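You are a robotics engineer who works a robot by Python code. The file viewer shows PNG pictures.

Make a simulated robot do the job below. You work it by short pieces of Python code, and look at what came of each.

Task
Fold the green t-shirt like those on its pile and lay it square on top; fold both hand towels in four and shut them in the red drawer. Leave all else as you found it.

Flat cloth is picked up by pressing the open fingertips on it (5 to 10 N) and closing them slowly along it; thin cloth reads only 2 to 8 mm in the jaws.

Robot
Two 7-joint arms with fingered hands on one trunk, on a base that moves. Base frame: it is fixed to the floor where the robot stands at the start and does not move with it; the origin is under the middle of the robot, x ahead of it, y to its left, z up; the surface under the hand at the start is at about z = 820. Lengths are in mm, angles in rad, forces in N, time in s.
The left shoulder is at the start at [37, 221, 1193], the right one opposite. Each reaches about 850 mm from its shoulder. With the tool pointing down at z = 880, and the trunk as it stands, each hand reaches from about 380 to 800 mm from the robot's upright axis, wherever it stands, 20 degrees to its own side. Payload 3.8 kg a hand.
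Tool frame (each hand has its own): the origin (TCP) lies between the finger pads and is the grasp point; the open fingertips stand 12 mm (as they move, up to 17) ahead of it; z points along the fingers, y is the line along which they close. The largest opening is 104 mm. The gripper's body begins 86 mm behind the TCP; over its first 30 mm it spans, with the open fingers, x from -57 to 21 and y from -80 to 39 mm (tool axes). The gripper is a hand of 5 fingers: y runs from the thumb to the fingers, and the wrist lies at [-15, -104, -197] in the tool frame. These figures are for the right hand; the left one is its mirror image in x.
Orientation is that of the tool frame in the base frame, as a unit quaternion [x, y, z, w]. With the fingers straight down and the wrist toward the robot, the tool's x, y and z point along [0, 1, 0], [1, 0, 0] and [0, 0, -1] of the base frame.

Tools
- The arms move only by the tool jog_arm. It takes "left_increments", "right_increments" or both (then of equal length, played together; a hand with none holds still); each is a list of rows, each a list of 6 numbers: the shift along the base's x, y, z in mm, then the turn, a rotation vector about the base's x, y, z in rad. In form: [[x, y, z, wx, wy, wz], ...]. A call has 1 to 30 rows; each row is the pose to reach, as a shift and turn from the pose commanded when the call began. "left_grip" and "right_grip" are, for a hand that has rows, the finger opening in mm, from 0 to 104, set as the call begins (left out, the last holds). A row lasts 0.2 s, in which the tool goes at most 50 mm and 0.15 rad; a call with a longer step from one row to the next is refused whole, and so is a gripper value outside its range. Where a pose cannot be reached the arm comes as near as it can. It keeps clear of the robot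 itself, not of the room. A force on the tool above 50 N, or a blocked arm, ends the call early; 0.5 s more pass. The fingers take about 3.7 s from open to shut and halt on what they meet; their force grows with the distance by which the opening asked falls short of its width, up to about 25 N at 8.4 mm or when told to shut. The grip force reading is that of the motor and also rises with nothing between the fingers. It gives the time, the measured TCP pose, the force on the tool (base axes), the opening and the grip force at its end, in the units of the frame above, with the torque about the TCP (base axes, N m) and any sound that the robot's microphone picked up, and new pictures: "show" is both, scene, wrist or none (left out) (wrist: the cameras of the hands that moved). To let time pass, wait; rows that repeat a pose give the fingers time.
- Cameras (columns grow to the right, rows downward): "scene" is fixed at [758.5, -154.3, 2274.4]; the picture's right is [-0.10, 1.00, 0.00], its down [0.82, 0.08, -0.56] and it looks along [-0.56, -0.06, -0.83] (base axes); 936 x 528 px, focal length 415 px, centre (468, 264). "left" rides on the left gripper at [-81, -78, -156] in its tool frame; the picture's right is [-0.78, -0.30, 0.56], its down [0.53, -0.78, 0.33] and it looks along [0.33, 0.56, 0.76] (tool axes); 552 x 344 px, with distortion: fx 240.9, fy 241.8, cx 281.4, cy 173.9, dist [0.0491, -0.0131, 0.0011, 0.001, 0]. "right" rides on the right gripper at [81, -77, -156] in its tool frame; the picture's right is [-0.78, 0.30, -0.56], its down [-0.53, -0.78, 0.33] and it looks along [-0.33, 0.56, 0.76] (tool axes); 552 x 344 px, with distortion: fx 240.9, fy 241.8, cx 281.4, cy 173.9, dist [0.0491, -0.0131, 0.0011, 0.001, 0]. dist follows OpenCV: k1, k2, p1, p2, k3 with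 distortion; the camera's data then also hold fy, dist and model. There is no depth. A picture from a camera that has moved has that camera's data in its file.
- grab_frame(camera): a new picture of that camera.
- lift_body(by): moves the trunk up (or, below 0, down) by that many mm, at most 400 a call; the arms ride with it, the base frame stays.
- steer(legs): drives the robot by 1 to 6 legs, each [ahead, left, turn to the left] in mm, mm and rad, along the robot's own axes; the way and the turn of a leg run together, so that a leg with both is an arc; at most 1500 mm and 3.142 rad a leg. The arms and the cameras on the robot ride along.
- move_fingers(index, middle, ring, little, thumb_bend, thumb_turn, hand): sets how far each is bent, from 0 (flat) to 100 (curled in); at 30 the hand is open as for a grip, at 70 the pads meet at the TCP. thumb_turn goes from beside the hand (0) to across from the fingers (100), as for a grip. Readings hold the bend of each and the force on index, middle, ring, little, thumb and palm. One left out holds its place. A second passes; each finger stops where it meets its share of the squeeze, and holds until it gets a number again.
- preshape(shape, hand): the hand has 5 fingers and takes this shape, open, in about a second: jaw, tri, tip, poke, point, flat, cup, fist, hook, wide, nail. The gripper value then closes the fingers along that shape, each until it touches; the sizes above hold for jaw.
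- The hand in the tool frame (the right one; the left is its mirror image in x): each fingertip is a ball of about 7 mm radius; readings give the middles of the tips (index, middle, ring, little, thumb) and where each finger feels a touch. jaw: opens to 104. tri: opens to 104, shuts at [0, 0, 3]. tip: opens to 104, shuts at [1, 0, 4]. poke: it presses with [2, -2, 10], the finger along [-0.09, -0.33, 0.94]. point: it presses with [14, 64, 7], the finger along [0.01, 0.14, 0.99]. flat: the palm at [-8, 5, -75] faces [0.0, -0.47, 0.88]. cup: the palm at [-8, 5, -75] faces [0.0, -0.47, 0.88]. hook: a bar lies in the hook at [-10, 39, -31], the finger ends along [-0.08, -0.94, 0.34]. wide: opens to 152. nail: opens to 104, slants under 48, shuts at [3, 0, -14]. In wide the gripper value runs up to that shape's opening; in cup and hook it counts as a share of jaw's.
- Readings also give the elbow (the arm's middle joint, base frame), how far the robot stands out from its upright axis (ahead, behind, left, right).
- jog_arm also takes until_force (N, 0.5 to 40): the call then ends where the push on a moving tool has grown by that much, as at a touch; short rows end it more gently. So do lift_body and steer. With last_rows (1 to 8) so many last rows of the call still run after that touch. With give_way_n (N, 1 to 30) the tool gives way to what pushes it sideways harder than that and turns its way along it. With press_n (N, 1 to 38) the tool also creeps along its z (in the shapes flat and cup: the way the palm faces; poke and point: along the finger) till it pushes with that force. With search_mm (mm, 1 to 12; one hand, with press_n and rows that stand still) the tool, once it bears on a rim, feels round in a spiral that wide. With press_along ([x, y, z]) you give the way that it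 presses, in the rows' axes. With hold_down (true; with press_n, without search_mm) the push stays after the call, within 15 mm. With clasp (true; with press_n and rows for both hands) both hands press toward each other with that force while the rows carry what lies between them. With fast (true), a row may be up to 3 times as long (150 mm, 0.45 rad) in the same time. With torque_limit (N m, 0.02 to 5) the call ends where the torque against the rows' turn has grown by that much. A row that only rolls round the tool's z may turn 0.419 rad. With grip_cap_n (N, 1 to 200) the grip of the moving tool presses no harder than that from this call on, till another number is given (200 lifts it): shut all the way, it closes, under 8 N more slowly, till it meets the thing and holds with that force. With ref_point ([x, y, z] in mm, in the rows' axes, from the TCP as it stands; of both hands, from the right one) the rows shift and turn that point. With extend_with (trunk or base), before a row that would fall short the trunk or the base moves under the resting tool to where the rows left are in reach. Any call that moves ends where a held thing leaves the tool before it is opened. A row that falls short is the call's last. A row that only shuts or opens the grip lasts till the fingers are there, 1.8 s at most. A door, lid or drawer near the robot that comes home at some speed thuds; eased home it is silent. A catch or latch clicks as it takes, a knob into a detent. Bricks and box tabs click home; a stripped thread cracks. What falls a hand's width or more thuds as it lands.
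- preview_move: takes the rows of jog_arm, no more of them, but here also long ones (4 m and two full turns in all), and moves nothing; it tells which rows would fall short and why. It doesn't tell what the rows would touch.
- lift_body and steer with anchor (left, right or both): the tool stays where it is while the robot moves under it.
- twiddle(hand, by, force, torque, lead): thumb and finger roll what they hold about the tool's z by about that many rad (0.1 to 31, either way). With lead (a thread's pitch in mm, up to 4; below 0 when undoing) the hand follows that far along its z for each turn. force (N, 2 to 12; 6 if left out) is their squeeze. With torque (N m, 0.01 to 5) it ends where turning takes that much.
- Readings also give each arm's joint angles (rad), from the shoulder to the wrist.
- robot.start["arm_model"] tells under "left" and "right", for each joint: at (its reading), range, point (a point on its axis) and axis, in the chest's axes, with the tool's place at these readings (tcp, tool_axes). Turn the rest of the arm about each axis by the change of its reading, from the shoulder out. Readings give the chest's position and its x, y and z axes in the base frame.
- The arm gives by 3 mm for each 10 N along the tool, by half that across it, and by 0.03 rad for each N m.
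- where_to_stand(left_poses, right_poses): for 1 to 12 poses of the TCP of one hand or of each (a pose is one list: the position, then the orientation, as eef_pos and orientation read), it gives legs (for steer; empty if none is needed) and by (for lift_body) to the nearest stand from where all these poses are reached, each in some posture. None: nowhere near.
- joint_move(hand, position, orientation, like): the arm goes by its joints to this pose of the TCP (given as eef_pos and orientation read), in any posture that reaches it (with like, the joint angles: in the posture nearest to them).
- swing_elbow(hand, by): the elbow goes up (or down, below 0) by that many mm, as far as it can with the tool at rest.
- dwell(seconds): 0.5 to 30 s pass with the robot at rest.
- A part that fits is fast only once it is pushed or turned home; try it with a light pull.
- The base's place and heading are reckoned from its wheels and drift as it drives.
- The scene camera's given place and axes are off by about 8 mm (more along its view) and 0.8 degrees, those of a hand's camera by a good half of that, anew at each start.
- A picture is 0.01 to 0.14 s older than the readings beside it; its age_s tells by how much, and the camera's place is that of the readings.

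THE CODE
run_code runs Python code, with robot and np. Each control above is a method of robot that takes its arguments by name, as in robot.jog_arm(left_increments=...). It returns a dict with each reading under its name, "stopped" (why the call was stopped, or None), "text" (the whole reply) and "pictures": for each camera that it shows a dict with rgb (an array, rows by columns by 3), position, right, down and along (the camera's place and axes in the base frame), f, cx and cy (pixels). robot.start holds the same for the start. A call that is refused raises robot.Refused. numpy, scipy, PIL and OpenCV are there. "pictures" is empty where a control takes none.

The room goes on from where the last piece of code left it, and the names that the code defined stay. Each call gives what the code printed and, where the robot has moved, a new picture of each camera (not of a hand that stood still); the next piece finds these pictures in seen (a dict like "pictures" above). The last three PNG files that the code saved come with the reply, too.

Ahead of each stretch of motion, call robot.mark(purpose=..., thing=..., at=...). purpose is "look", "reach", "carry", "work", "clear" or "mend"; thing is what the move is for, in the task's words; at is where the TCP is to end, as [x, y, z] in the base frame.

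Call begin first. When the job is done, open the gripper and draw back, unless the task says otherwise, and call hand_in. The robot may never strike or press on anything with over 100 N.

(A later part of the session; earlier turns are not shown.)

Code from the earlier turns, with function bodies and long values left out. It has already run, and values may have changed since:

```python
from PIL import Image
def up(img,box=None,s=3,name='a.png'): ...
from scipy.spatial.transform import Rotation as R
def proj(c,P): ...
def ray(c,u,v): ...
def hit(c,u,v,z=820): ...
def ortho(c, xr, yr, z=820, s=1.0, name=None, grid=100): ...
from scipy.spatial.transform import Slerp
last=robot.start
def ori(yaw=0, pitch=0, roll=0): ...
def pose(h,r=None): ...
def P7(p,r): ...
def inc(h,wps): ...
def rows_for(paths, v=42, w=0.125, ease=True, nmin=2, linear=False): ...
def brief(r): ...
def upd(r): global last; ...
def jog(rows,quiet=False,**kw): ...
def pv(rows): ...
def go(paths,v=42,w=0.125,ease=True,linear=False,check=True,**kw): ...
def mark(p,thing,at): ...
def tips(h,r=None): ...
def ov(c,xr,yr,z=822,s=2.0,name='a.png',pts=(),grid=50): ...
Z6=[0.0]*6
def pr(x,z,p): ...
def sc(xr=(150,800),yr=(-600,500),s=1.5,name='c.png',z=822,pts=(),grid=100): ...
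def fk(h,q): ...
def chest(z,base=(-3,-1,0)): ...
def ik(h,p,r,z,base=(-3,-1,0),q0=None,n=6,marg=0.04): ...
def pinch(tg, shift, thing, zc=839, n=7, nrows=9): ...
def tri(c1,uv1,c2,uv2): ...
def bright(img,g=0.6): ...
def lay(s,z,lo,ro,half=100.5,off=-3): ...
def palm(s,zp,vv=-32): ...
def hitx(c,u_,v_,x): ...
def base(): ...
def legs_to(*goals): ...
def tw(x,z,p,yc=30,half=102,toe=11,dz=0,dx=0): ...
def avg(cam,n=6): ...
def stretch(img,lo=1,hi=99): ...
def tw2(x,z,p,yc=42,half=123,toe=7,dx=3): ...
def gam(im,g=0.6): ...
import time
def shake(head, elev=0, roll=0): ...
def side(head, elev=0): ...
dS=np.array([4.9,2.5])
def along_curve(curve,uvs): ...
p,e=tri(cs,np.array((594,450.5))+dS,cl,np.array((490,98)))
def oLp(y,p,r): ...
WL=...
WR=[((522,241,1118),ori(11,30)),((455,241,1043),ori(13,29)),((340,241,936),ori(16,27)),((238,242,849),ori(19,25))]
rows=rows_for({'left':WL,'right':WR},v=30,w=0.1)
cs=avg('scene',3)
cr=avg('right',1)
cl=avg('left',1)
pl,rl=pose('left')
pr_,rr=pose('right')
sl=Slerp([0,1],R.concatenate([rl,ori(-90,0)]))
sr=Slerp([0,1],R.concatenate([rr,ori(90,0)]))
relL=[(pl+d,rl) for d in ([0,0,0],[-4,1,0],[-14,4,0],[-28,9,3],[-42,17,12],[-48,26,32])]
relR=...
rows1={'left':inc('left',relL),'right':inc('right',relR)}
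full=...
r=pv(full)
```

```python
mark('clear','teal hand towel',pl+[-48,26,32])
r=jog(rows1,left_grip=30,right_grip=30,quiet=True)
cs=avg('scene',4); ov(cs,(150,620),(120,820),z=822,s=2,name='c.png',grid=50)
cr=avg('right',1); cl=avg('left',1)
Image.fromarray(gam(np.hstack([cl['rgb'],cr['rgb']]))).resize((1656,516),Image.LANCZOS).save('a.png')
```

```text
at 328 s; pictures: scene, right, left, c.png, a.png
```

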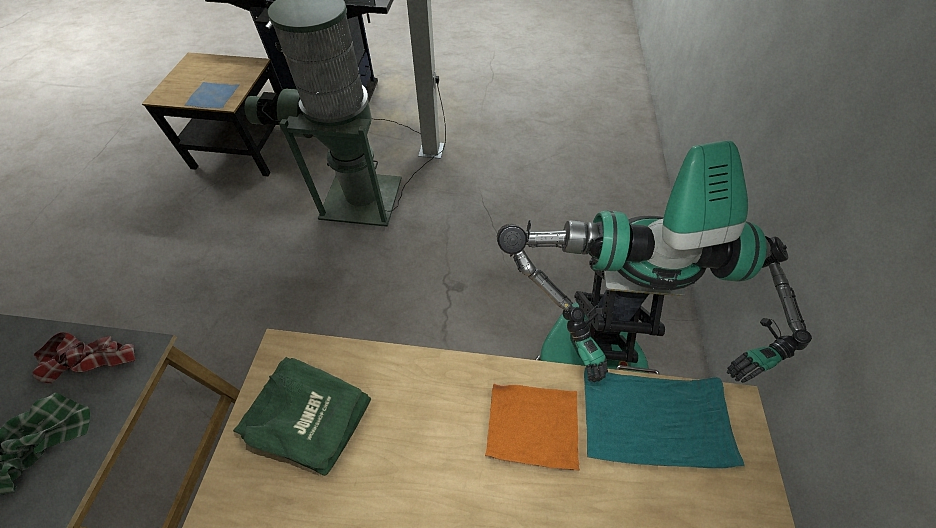

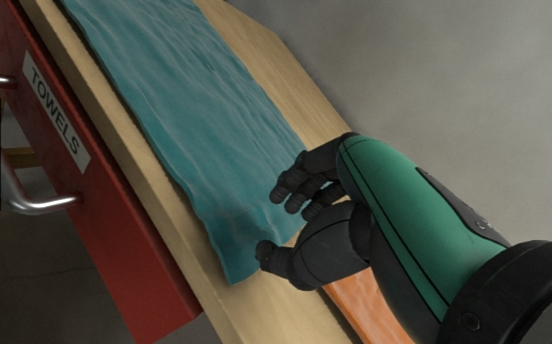

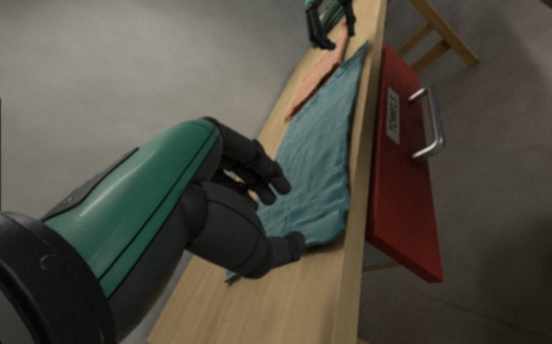

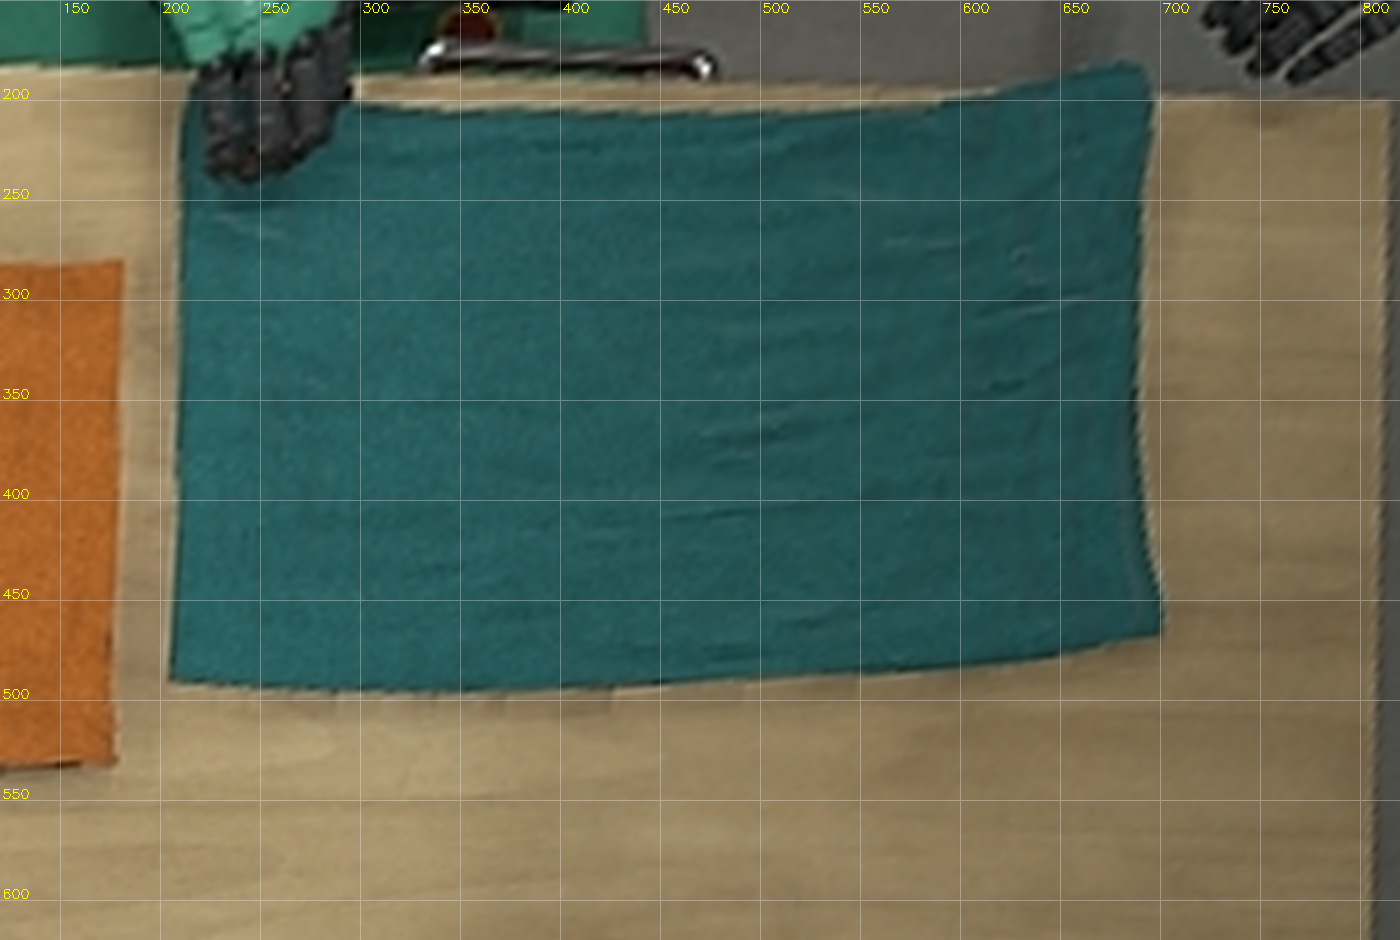

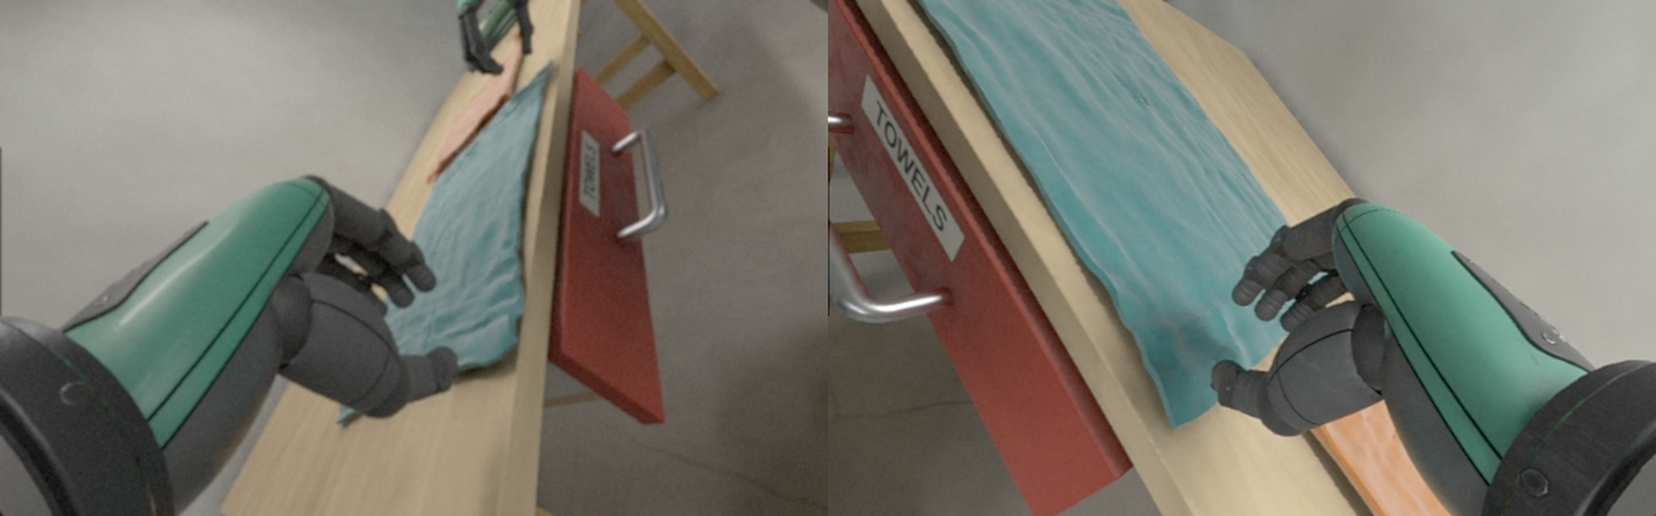

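```python
mark('reach','teal hand towel',(460,464,850))
pl,rl=pose('left'); pr_,rr=pose('right')
sl=Slerp([0,1],R.concatenate([rl,ori(-90,1)])); sr=Slerp([0,1],R.concatenate([rr,ori(90,1)]))
r=go({'left':[((265,680,930),sl(0.35)),((410,530,905),sl(0.85)),((460,464,852),ori(-90,1))],'right':[((232,305,900),sr(0.4)),((235,420,890),sr(0.88)),((236,464,852),ori(90,1))]},v=40,w=0.125)
cs=avg('scene',5); cr=avg('right',3); cl=avg('left',3)
print(tips('left').round(1),tips('right').round(1))
ov(cs,(150,540),(330,600),z=849,s=3.5,name='c.png',grid=20,pts=[t[:2] for h in ('left','right') for t in tips(h)])
a=ov(cl,(150,620),(150,760),z=822,s=1.3,name=None,grid=50); b=ov(cr,(150,620),(150,760),z=822,s=1.3,name=None,grid=50)
Image.fromarray(np.hstack([a,b])).save('a.png')
```

```text
t=331.8 stopped=None base=[-132.1, 434.9, 0.003] chest=[-135.1, 435.2, 1199.1]
 left: p=[459.3, 463.7, 851.7] q=[1.0, -0.003, -0.003, 0.01] F=[0.1, -0.3, 0.0] w=31.8 gf=0.0 ff=[0.1, 0.1, 0.1, 0.0, 0.1, 0.1] j=[1.15, 0.178, -0.885, 0.775, 1.443, -1.319, -1.241] el=[166.8, 686.0, 1069.0]
 right: p=[235.4, 464.4, 851.6] q=[0.002, 1.0, 0.008, 0.0] F=[0.1, 0.2, 0.3] w=30.7 gf=0.0 ff=[0.0, 0.0, 0.1, 0.1, 0.1, 0.0] j=[0.864, 0.609, -1.143, 1.934, 1.237, -1.101, -0.478] el=[91.9, 69.0, 1021.9]
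 >> left joints allow a turn about the tool's z of: [0.175, -2.967]
 >> right joints allow a turn about the tool's z of: [2.269, -2.793]
[[453.  441.9 847.6]
 [469.9 442.  847.6]
 [487.6 441.9 852.2]
 [502.2 439.9 863.8]
 [459.5 486.  848.5]] [[229.8 486.5 847.9]
 [246.8 485.9 848. ]
 [262.4 486.1 851.6]
 [278.5 487.7 864.2]
 [235.  441.  847.9]]
at 332 s; pictures: scene, right, left, c.png, a.png
```

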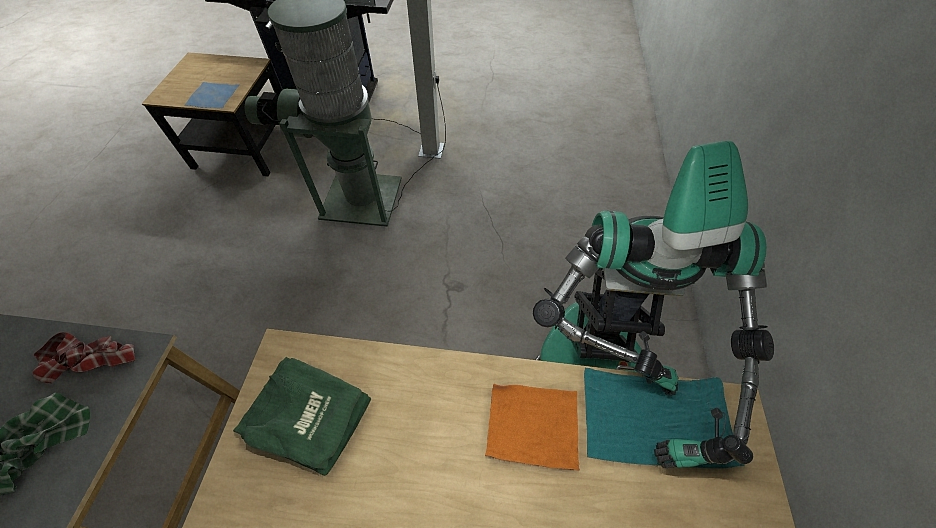

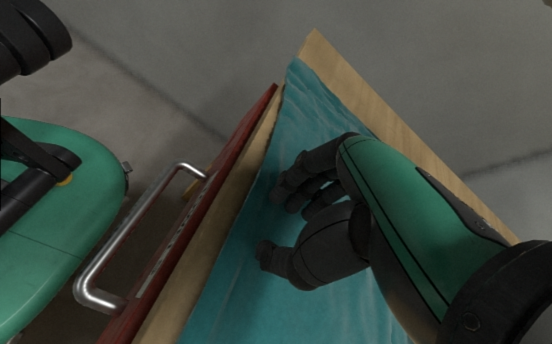

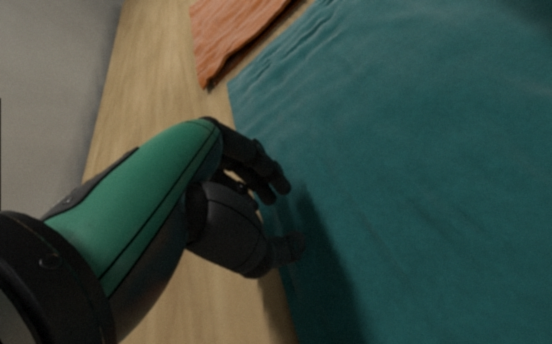

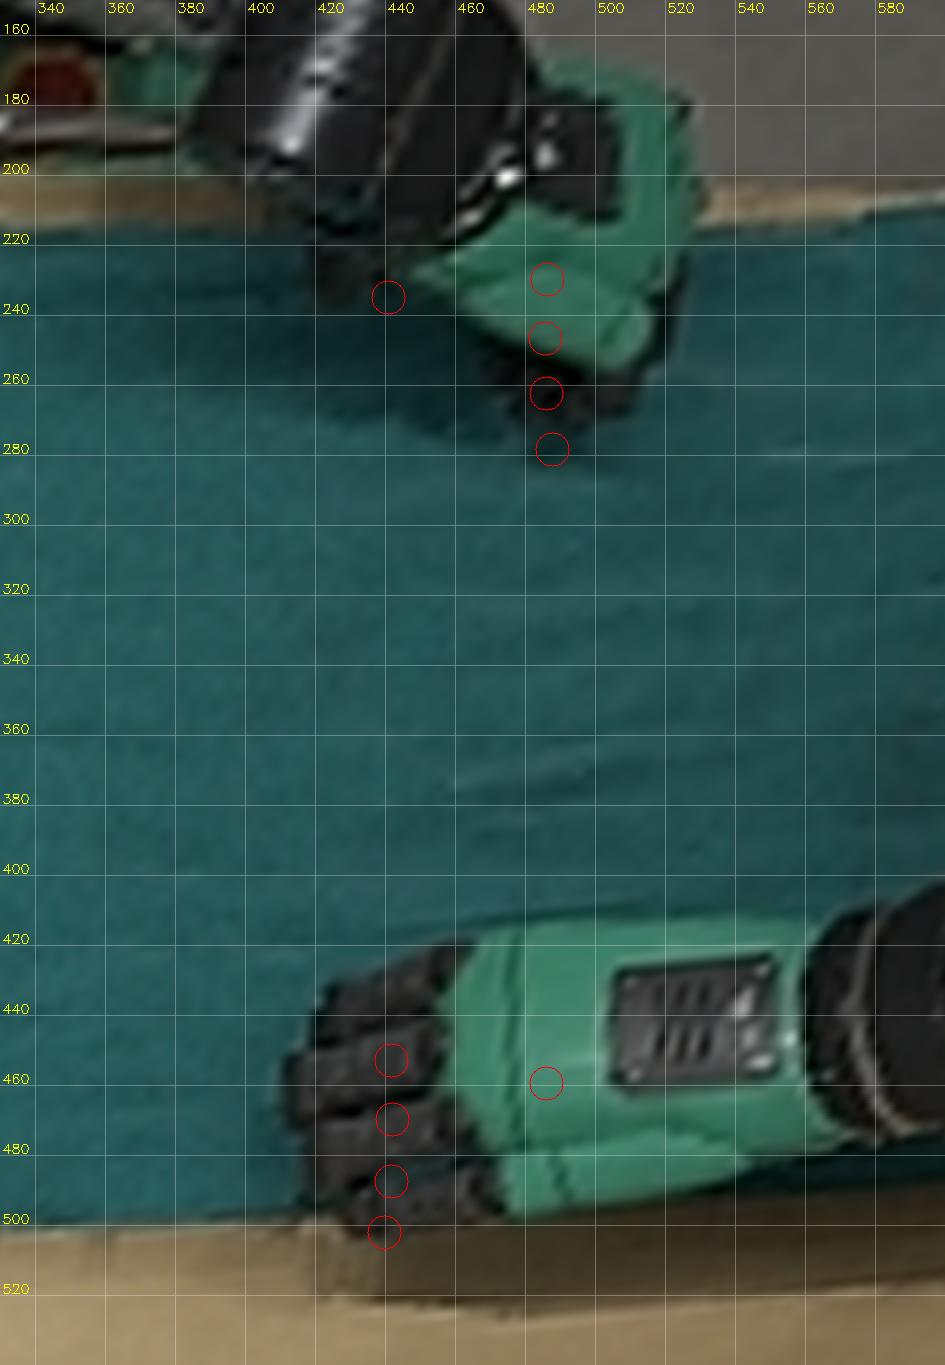

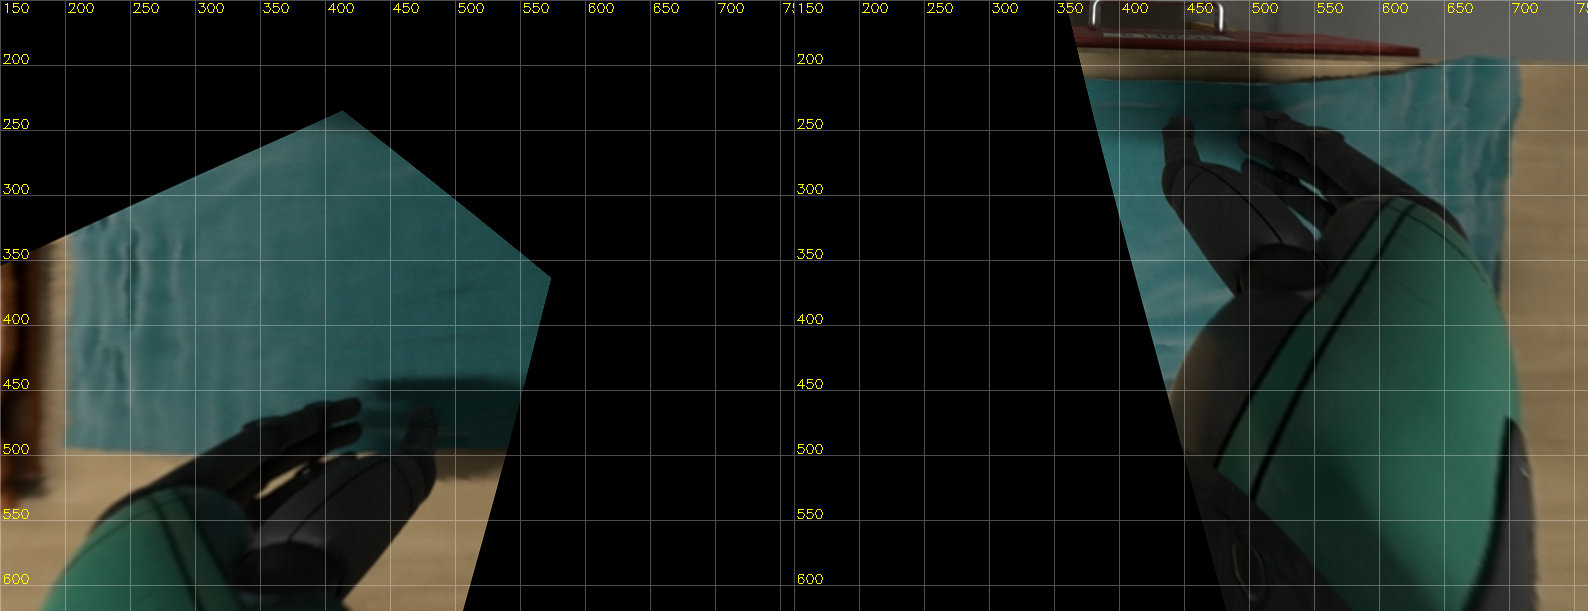

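```python
up(gam(cs['rgb'],0.8),(570,355,770,485),7.5,'a.png')
rgb=cs['rgb'].astype(float); m=(rgb[...,1]+rgb[...,2])/2-rgb[...,0]
def edge_u(v,u0,u1):
    s=m[v,u0:u1]; mid=(s[:2].mean()+s[-2:].mean())/2; i=np.where(np.diff(np.sign(s-mid))!=0)[0][0]; return u0+i+(mid-s[i])/(s[i+1]-s[i])+0.5
dS=np.array([4.5,2.6])
for v in (375,385,400,415,430,445,455):
    a=hit(cs,edge_u(v,581,594)+dS[0],v+.5+dS[1],823); print('right hem',a.round(1))
for v,u in ((392,724),(400,726),(410,728),(420,731),(430,734)):
    a=hit(cs,edge_u(v,u-6,u+6)+dS[0],v+.5+dS[1],823); print('left hem',a.round(1))
```

```text
right hem [229.3 224.8 823. ]
right hem [265.2 225.1 823. ]
right hem [317.4 224.  823. ]
right hem [367.6 222.8 823. ]
right hem [415.8 222.6 823. ]
right hem [462.3 220.  823. ]
right hem [492.3 219.5 823. ]
left hem [242.2 705.3 823. ]
left hem [270.  703.1 823. ]
left hem [303.7 701.9 823. ]
left hem [336.6 700.1 823. ]
left hem [368.7 698.3 823. ]
at 332 s; pictures: a.png
```

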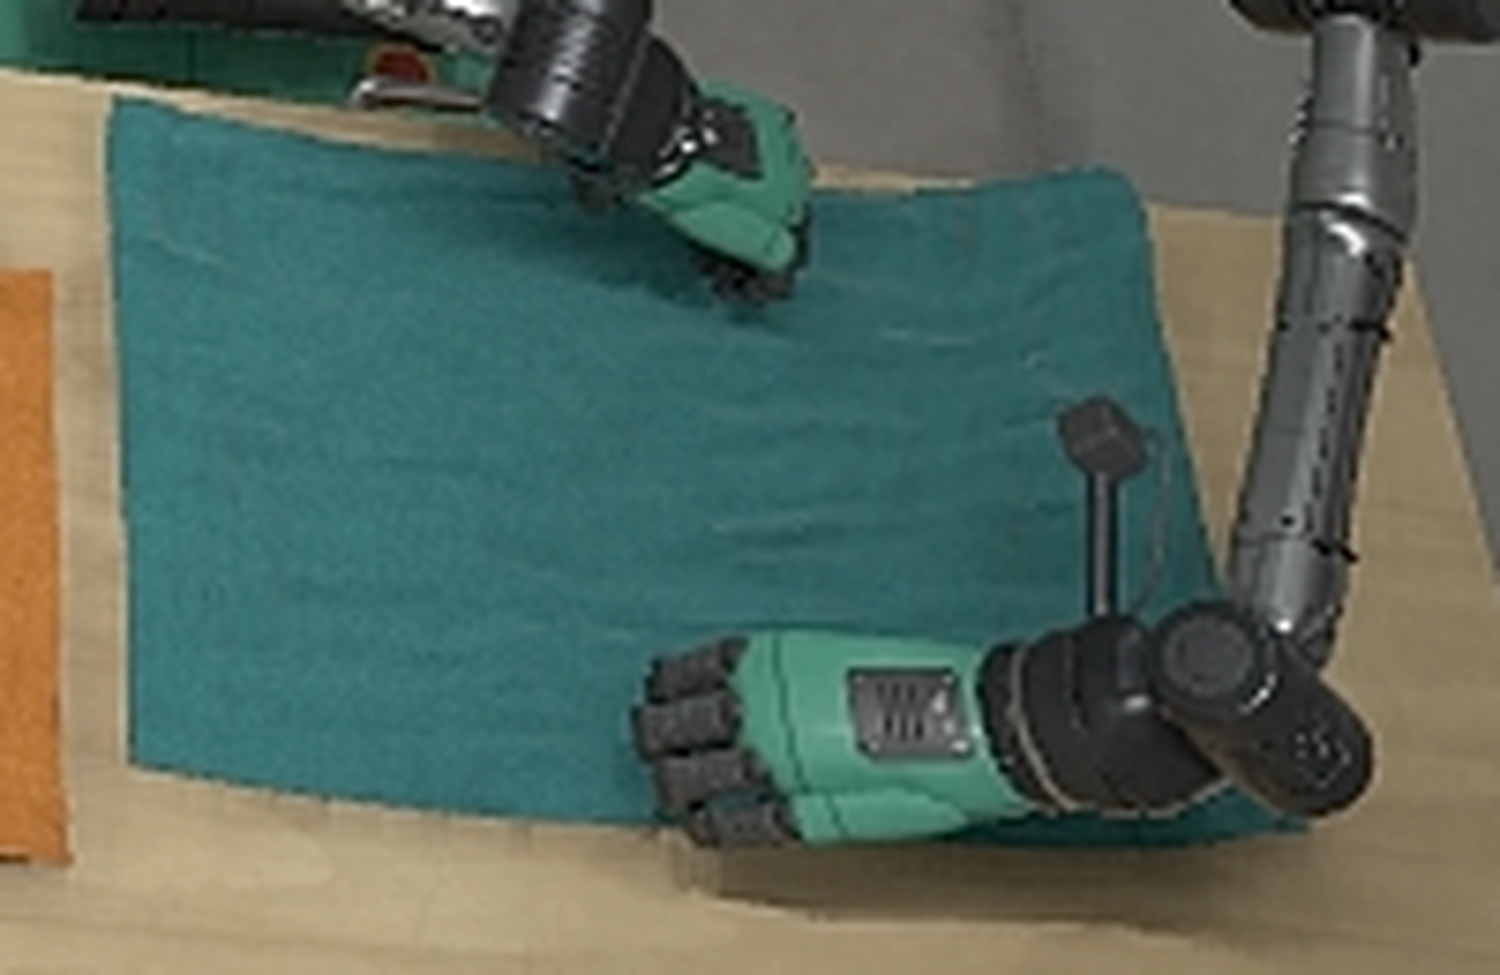

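```python
r=pinch({'left':((466,468),ori(-90,1)),'right':((238,466),ori(90,1))},{'left':(0,0),'right':(0,0)},'teal hand towel',nrows=8)
print(tips('left').round(1),tips('right').round(1))
cr=avg('right',2); cl=avg('left',2)
Image.fromarray(gam(np.hstack([cl['rgb'][100:320,160:400],cr['rgb'][100:320,160:400]]))).resize((1440,660),Image.LANCZOS).save('a.png')
```

```text
left touch [466.5, 467.0, 832.9] [0.0, -1.3, 5.9]
right touch [238.7, 466.1, 831.4] [0.2, -0.7, 6.2]
t=335.8 stopped=stopped in row 1 (left hand): the held thing left the tool; the commanded pose is now the measured one base=[-132.0, 435.0, 0.003] chest=[-135.7, 435.1, 1199.4]
 left: p=[466.2, 465.7, 833.1] q=[1.0, 0.002, 0.003, 0.01] F=[-0.1, -1.2, 4.3] w=1.1 gf=0.2 ff=[0.0, 0.1, 0.1, 0.0, 0.0, 0.0] j=[1.154, 0.136, -0.878, 0.67, 1.436, -1.285, -1.309] el=[168.9, 674.0, 1069.8]
 right: p=[238.5, 467.3, 833.1] q=[-0.003, 1.0, 0.009, 0.001] F=[0.0, 0.6, 4.3] w=0.4 gf=0.1 ff=[0.0, 0.1, 0.0, 0.0, 0.0, 0.0] j=[0.845, 0.59, -1.159, 1.885, 1.227, -1.073, -0.522] el=[90.0, 74.0, 1015.9]
 >> left joints allow a turn about the tool's z of: [0.175, -2.793]
 >> right joints allow a turn about the tool's z of: [2.443, -2.793]
 >> stopped in row 1 (left hand): the held thing left the tool; the commanded pose is now the measured one
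[[459.7 455.9 829.2]
 [477.2 457.2 829. ]
 [494.4 459.9 833.4]
 [508.7 459.6 845.2]
 [466.  471.5 831.4]] [[231.8 476.2 829.2]
 [249.1 473.1 829.1]
 [265.3 473.2 833.3]
 [281.3 471.  844.9]
 [239.3 454.9 828.8]]
at 336 s; pictures: scene, right, left, a.png
```

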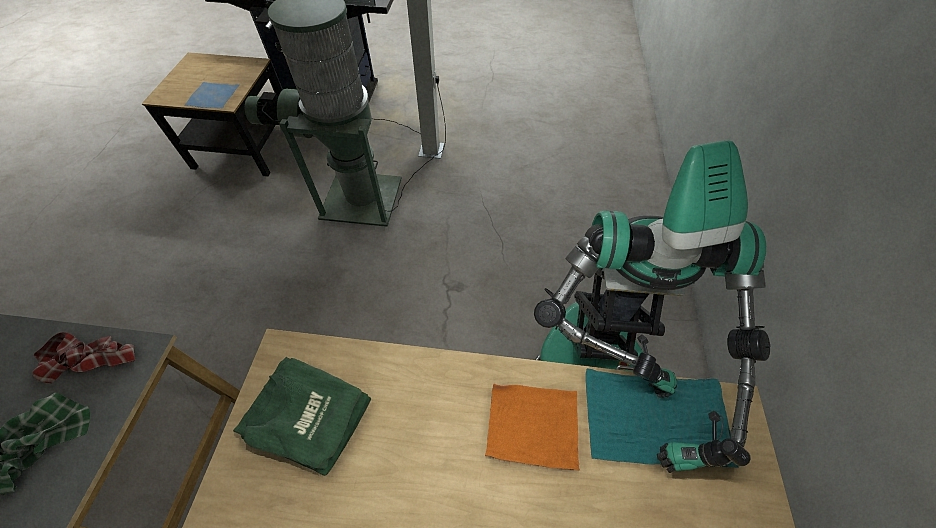

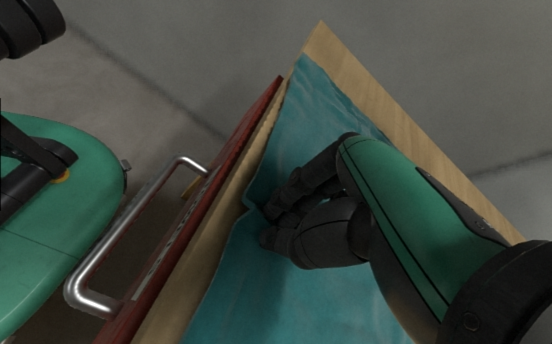

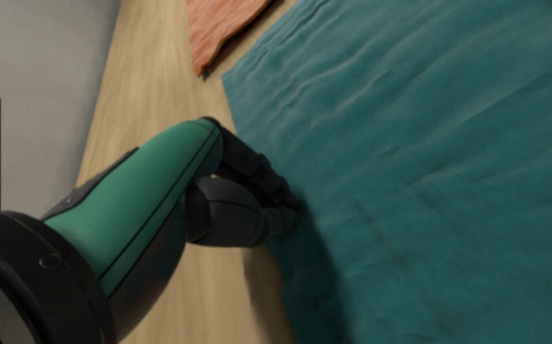

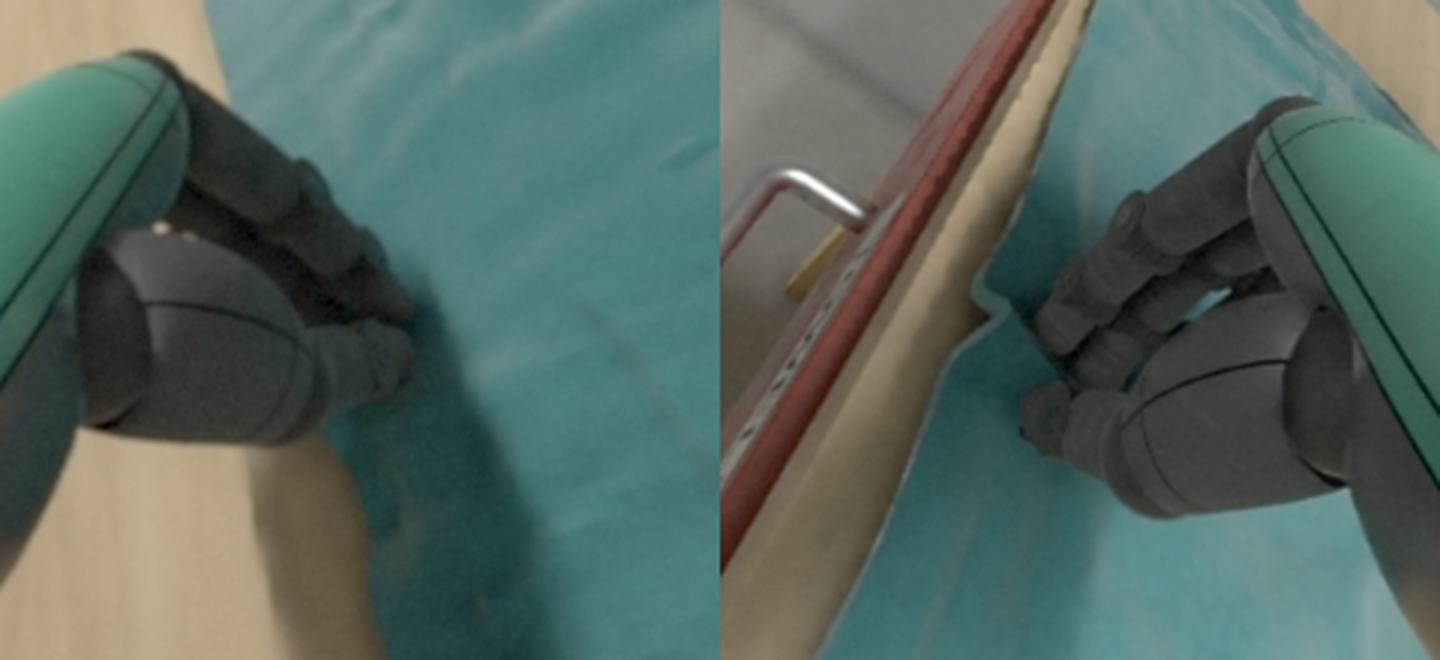

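```python
mark('mend','teal hand towel',(466,470,833))
pl,rl=pose('left')
rw={'left':inc('left',[(pl+[0,0,6],ori(-90,2)),(pl+[0,1,10],ori(-90,3))]+[(pl+[0,2,10],ori(-90,3))]*4),'right':[Z6]*6}
r=jog(rw,left_grip=33,right_grip=0)
print(tips('left').round(1),tips('right').round(1))
cs=avg('scene',5); ov(cs,(150,620),(120,820),z=822,s=2,name='c.png',grid=50)
cr=avg('right',2); cl=avg('left',2)
Image.fromarray(gam(np.hstack([cl['rgb'],cr['rgb']]))).resize((1656,516),Image.LANCZOS).save('a.png')
```

```text
t=337.4 stopped=None base=[-132.0, 434.9, 0.003] chest=[-135.1, 435.0, 1199.4]
 left: p=[467.0, 468.9, 840.4] q=[1.0, 0.003, 0.0, 0.025] F=[0.0, -0.4, -0.1] w=35.1 gf=0.0 ff=[0.1, 0.1, 0.0, 0.0, 0.1, 0.0] j=[1.152, 0.15, -0.857, 0.681, 1.457, -1.302, -1.318] el=[169.0, 677.8, 1069.9]
 right: p=[239.3, 467.0, 833.0] q=[-0.003, 1.0, 0.009, 0.002] F=[1.2, 0.6, 3.8] w=0.0 gf=25.1 ff=[0.0, 0.0, 0.0, 0.1, 0.0, 0.1] j=[0.845, 0.592, -1.157, 1.885, 1.227, -1.073, -0.522] el=[90.0, 74.0, 1015.9]
 >> left joints allow a turn about the tool's z of: [0.175, -2.967]
 >> right joints allow a turn about the tool's z of: [2.443, -2.793]
[[461.4 444.  837.2]
 [477.7 444.7 837.1]
 [494.9 444.9 842. ]
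 [510.5 444.1 853.2]
 [467.1 493.8 836.4]] [[234.  472.6 828.5]
 [245.9 472.  828.2]
 [265.7 467.6 832.6]
 [282.7 468.4 845.7]
 [239.7 456.3 829.3]]
at 337 s; pictures: scene, left, c.png, a.png
```

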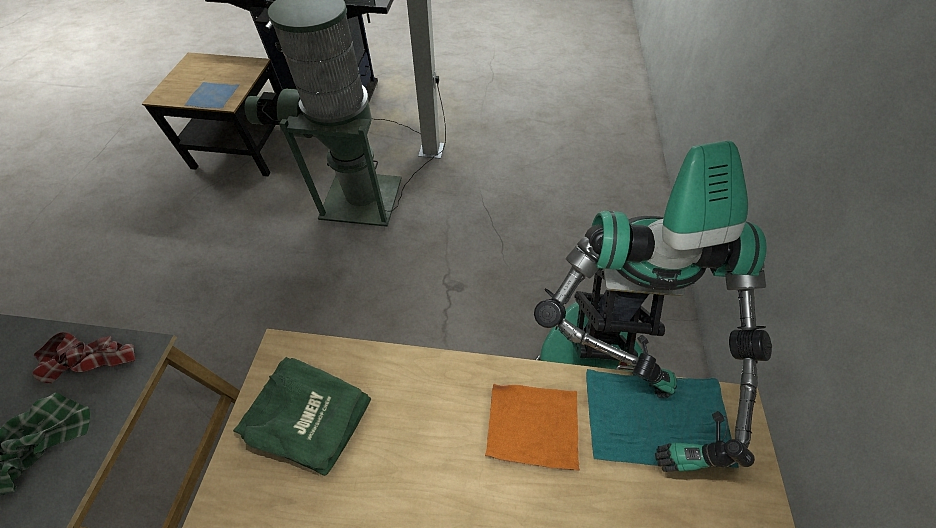

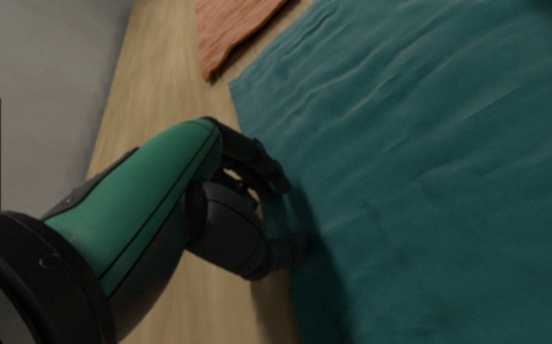

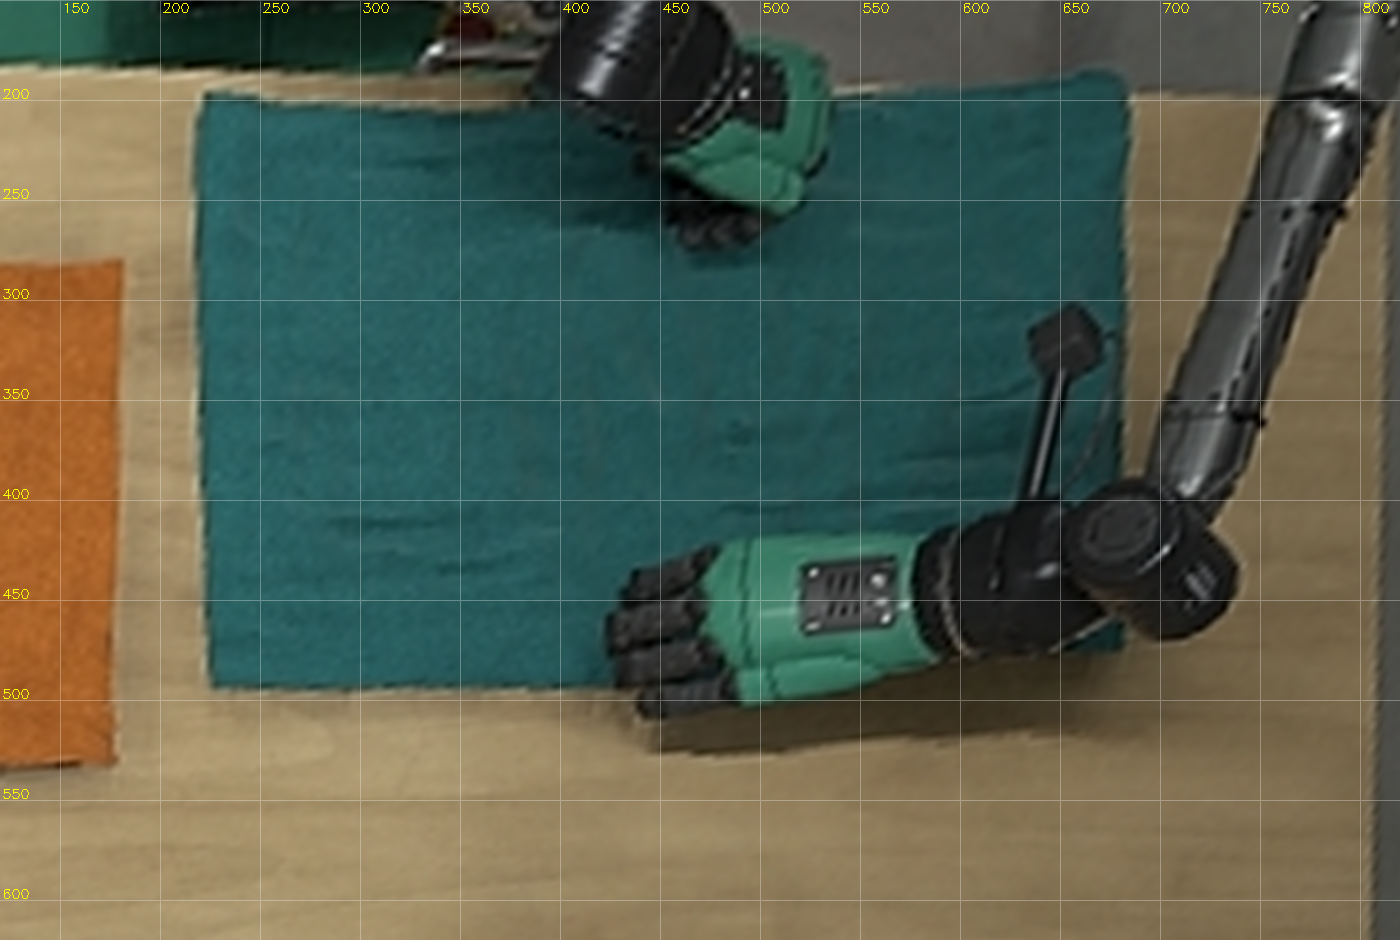

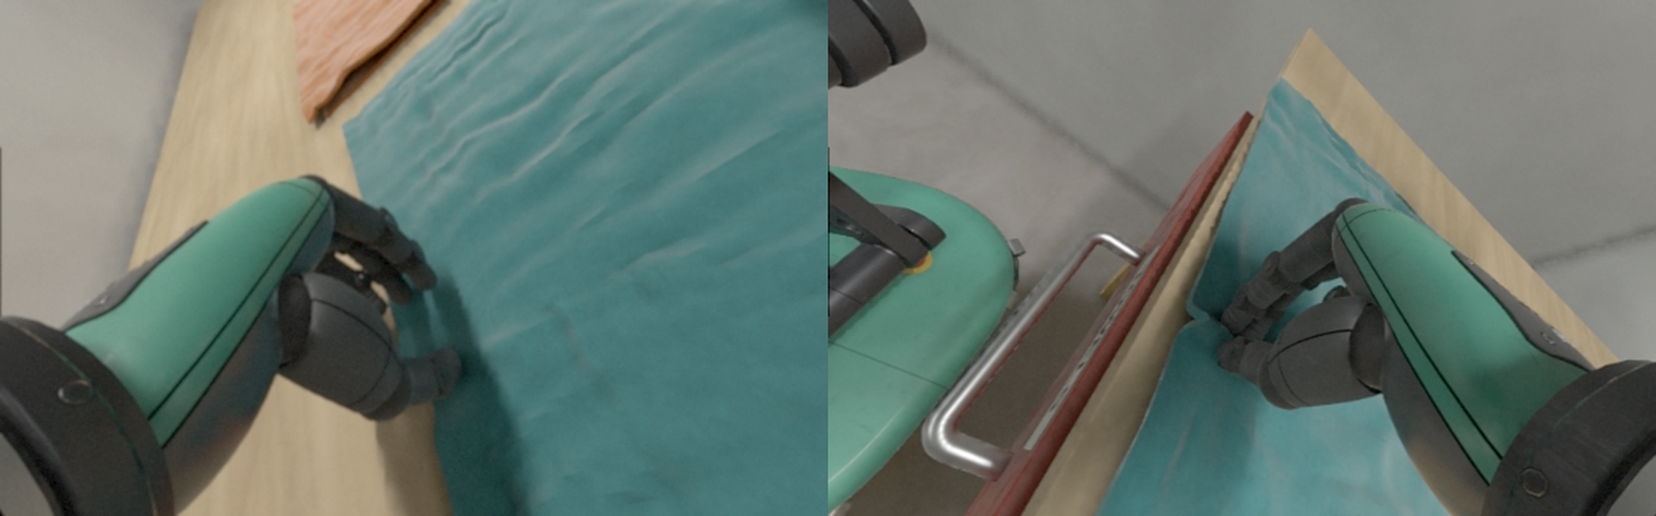

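```python
mark('work','teal hand towel',(467,468,832))
r=jog({'left':[[0,-0.5,-2,0,0,0]]+[[0,-1,-4,0,0,0]]*5},press_n=8,quiet=True); print(last['left_eef_pos'],last['left_ft_force'],tips('left').round(1))
r=jog({'left':[Z6]*12},press_n=8,left_grip=0)
print(tips('left').round(1))
cl=avg('left',2); up(gam(cl['rgb']),(160,100,460,320),4,'a.png')
```

```text
[467.2, 466.1, 832.8] [-0.3, -1.0, 7.7] [[461.  447.7 830.2]
 [478.7 445.8 830.1]
 [495.1 451.3 834.4]
 [509.5 449.6 845.9]
 [465.9 483.2 829.9]]
t=342.3 stopped=None base=[-132.0, 434.9, 0.003] chest=[-136.1, 434.4, 1199.2]
 left: p=[466.7, 465.1, 833.0] q=[1.0, 0.001, 0.001, 0.028] F=[-1.1, -2.3, 8.5] w=8.1 gf=25.8 ff=[0.1, 0.1, 0.0, 0.0, 0.1, 0.0] j=[1.15, 0.129, -0.85, 0.639, 1.457, -1.288, -1.349] el=[168.9, 671.9, 1068.9]
 right: p=[238.4, 467.0, 833.1] q=[-0.003, 1.0, 0.009, 0.002] F=[1.0, 0.8, 3.7] w=0.0 gf=24.8 ff=[0.0, 0.0, 0.1, 0.0, 0.1, 0.1] j=[0.845, 0.59, -1.159, 1.885, 1.227, -1.072, -0.522] el=[90.0, 74.0, 1015.9]
 >> left joints allow a turn about the tool's z of: [0.0, -2.967]
[[461.8 453.  830.7]
 [478.8 454.1 831.2]
 [494.9 458.8 832.6]
 [509.6 459.1 846.5]
 [466.1 469.4 832.2]]
at 342 s; pictures: scene, left, a.png
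```

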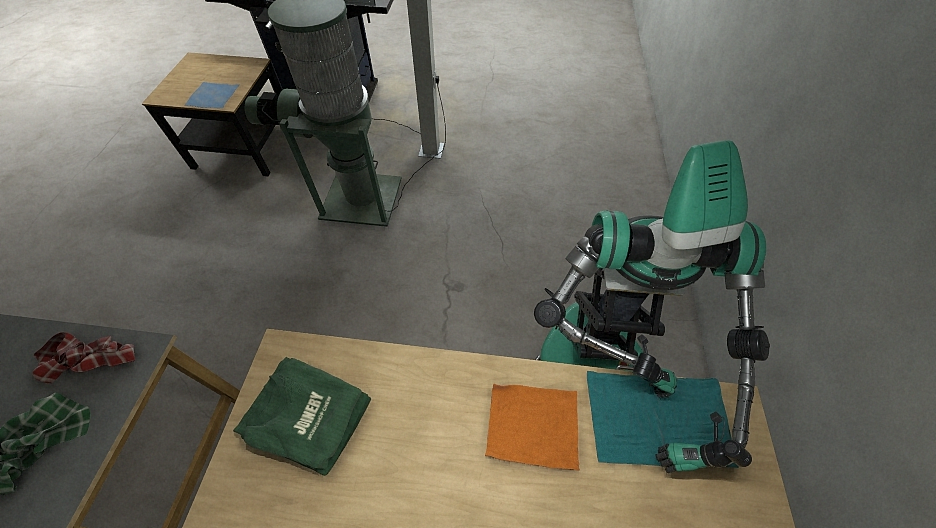

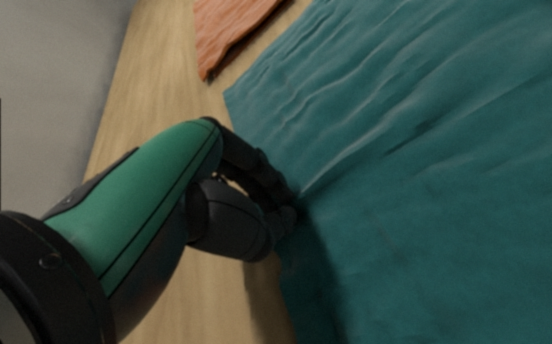

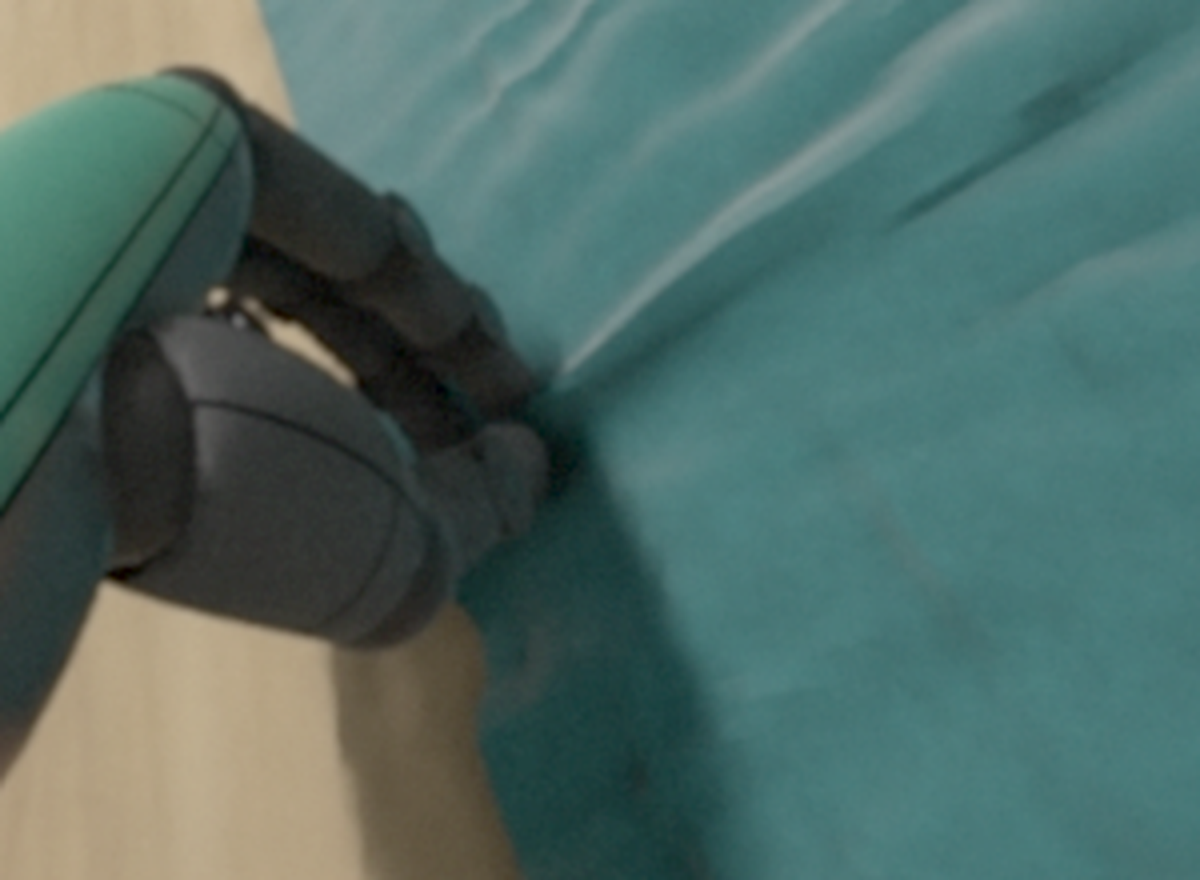

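```python
mark('work','teal hand towel',(464,385,1095))
r=go({'left':[((466,462,880),ori(-90,3)),((465,430,1010),ori(-90,6)),((464,385,1095),ori(-90,8))],
      'right':[((237,463,880),ori(90,1)),((234,430,1010),ori(90,-1)),((232,385,1095),ori(90,-3))]},v=26,w=0.1)
time.sleep(1.5)
cs=avg('scene',3); cr=avg('right',2); cl=avg('left',2)
Image.fromarray(gam(np.hstack([cl['rgb'],cr['rgb']]))).resize((1656,516),Image.LANCZOS).save('a.png')
up(gam(cs['rgb'],0.8),(570,320,790,490),6,'b.png')
```

```text
t=345.4 stopped=None base=[-132.1, 434.9, 0.003] chest=[-134.8, 434.8, 1199.2]
 left: p=[464.0, 387.8, 1089.9] q=[0.998, -0.002, -0.004, 0.063] F=[-0.1, -0.5, -0.9] w=4.8 gf=25.0 ff=[0.0, 0.0, 0.0, 0.0, 0.0, 0.1] j=[1.501, 0.038, -0.766, 0.761, 1.497, -1.531, -0.951] el=[196.7, 647.2, 1169.9]
 right: p=[233.1, 384.5, 1093.2] q=[-0.001, 1.0, -0.025, 0.0] F=[0.2, 0.3, 0.1] w=0.0 gf=25.2 ff=[0.0, 0.1, 0.0, 0.1, 0.1, 0.0] j=[1.237, 0.707, -0.789, 2.084, 1.698, -1.583, -0.283] el=[129.1, 41.0, 1117.0]
 >> left joints allow a turn about the tool's z of: [0.175, -2.793]
 >> right joints allow a turn about the tool's z of: [3.665, -2.618]
at 347 s; pictures: scene, right, left, a.png, b.png
```

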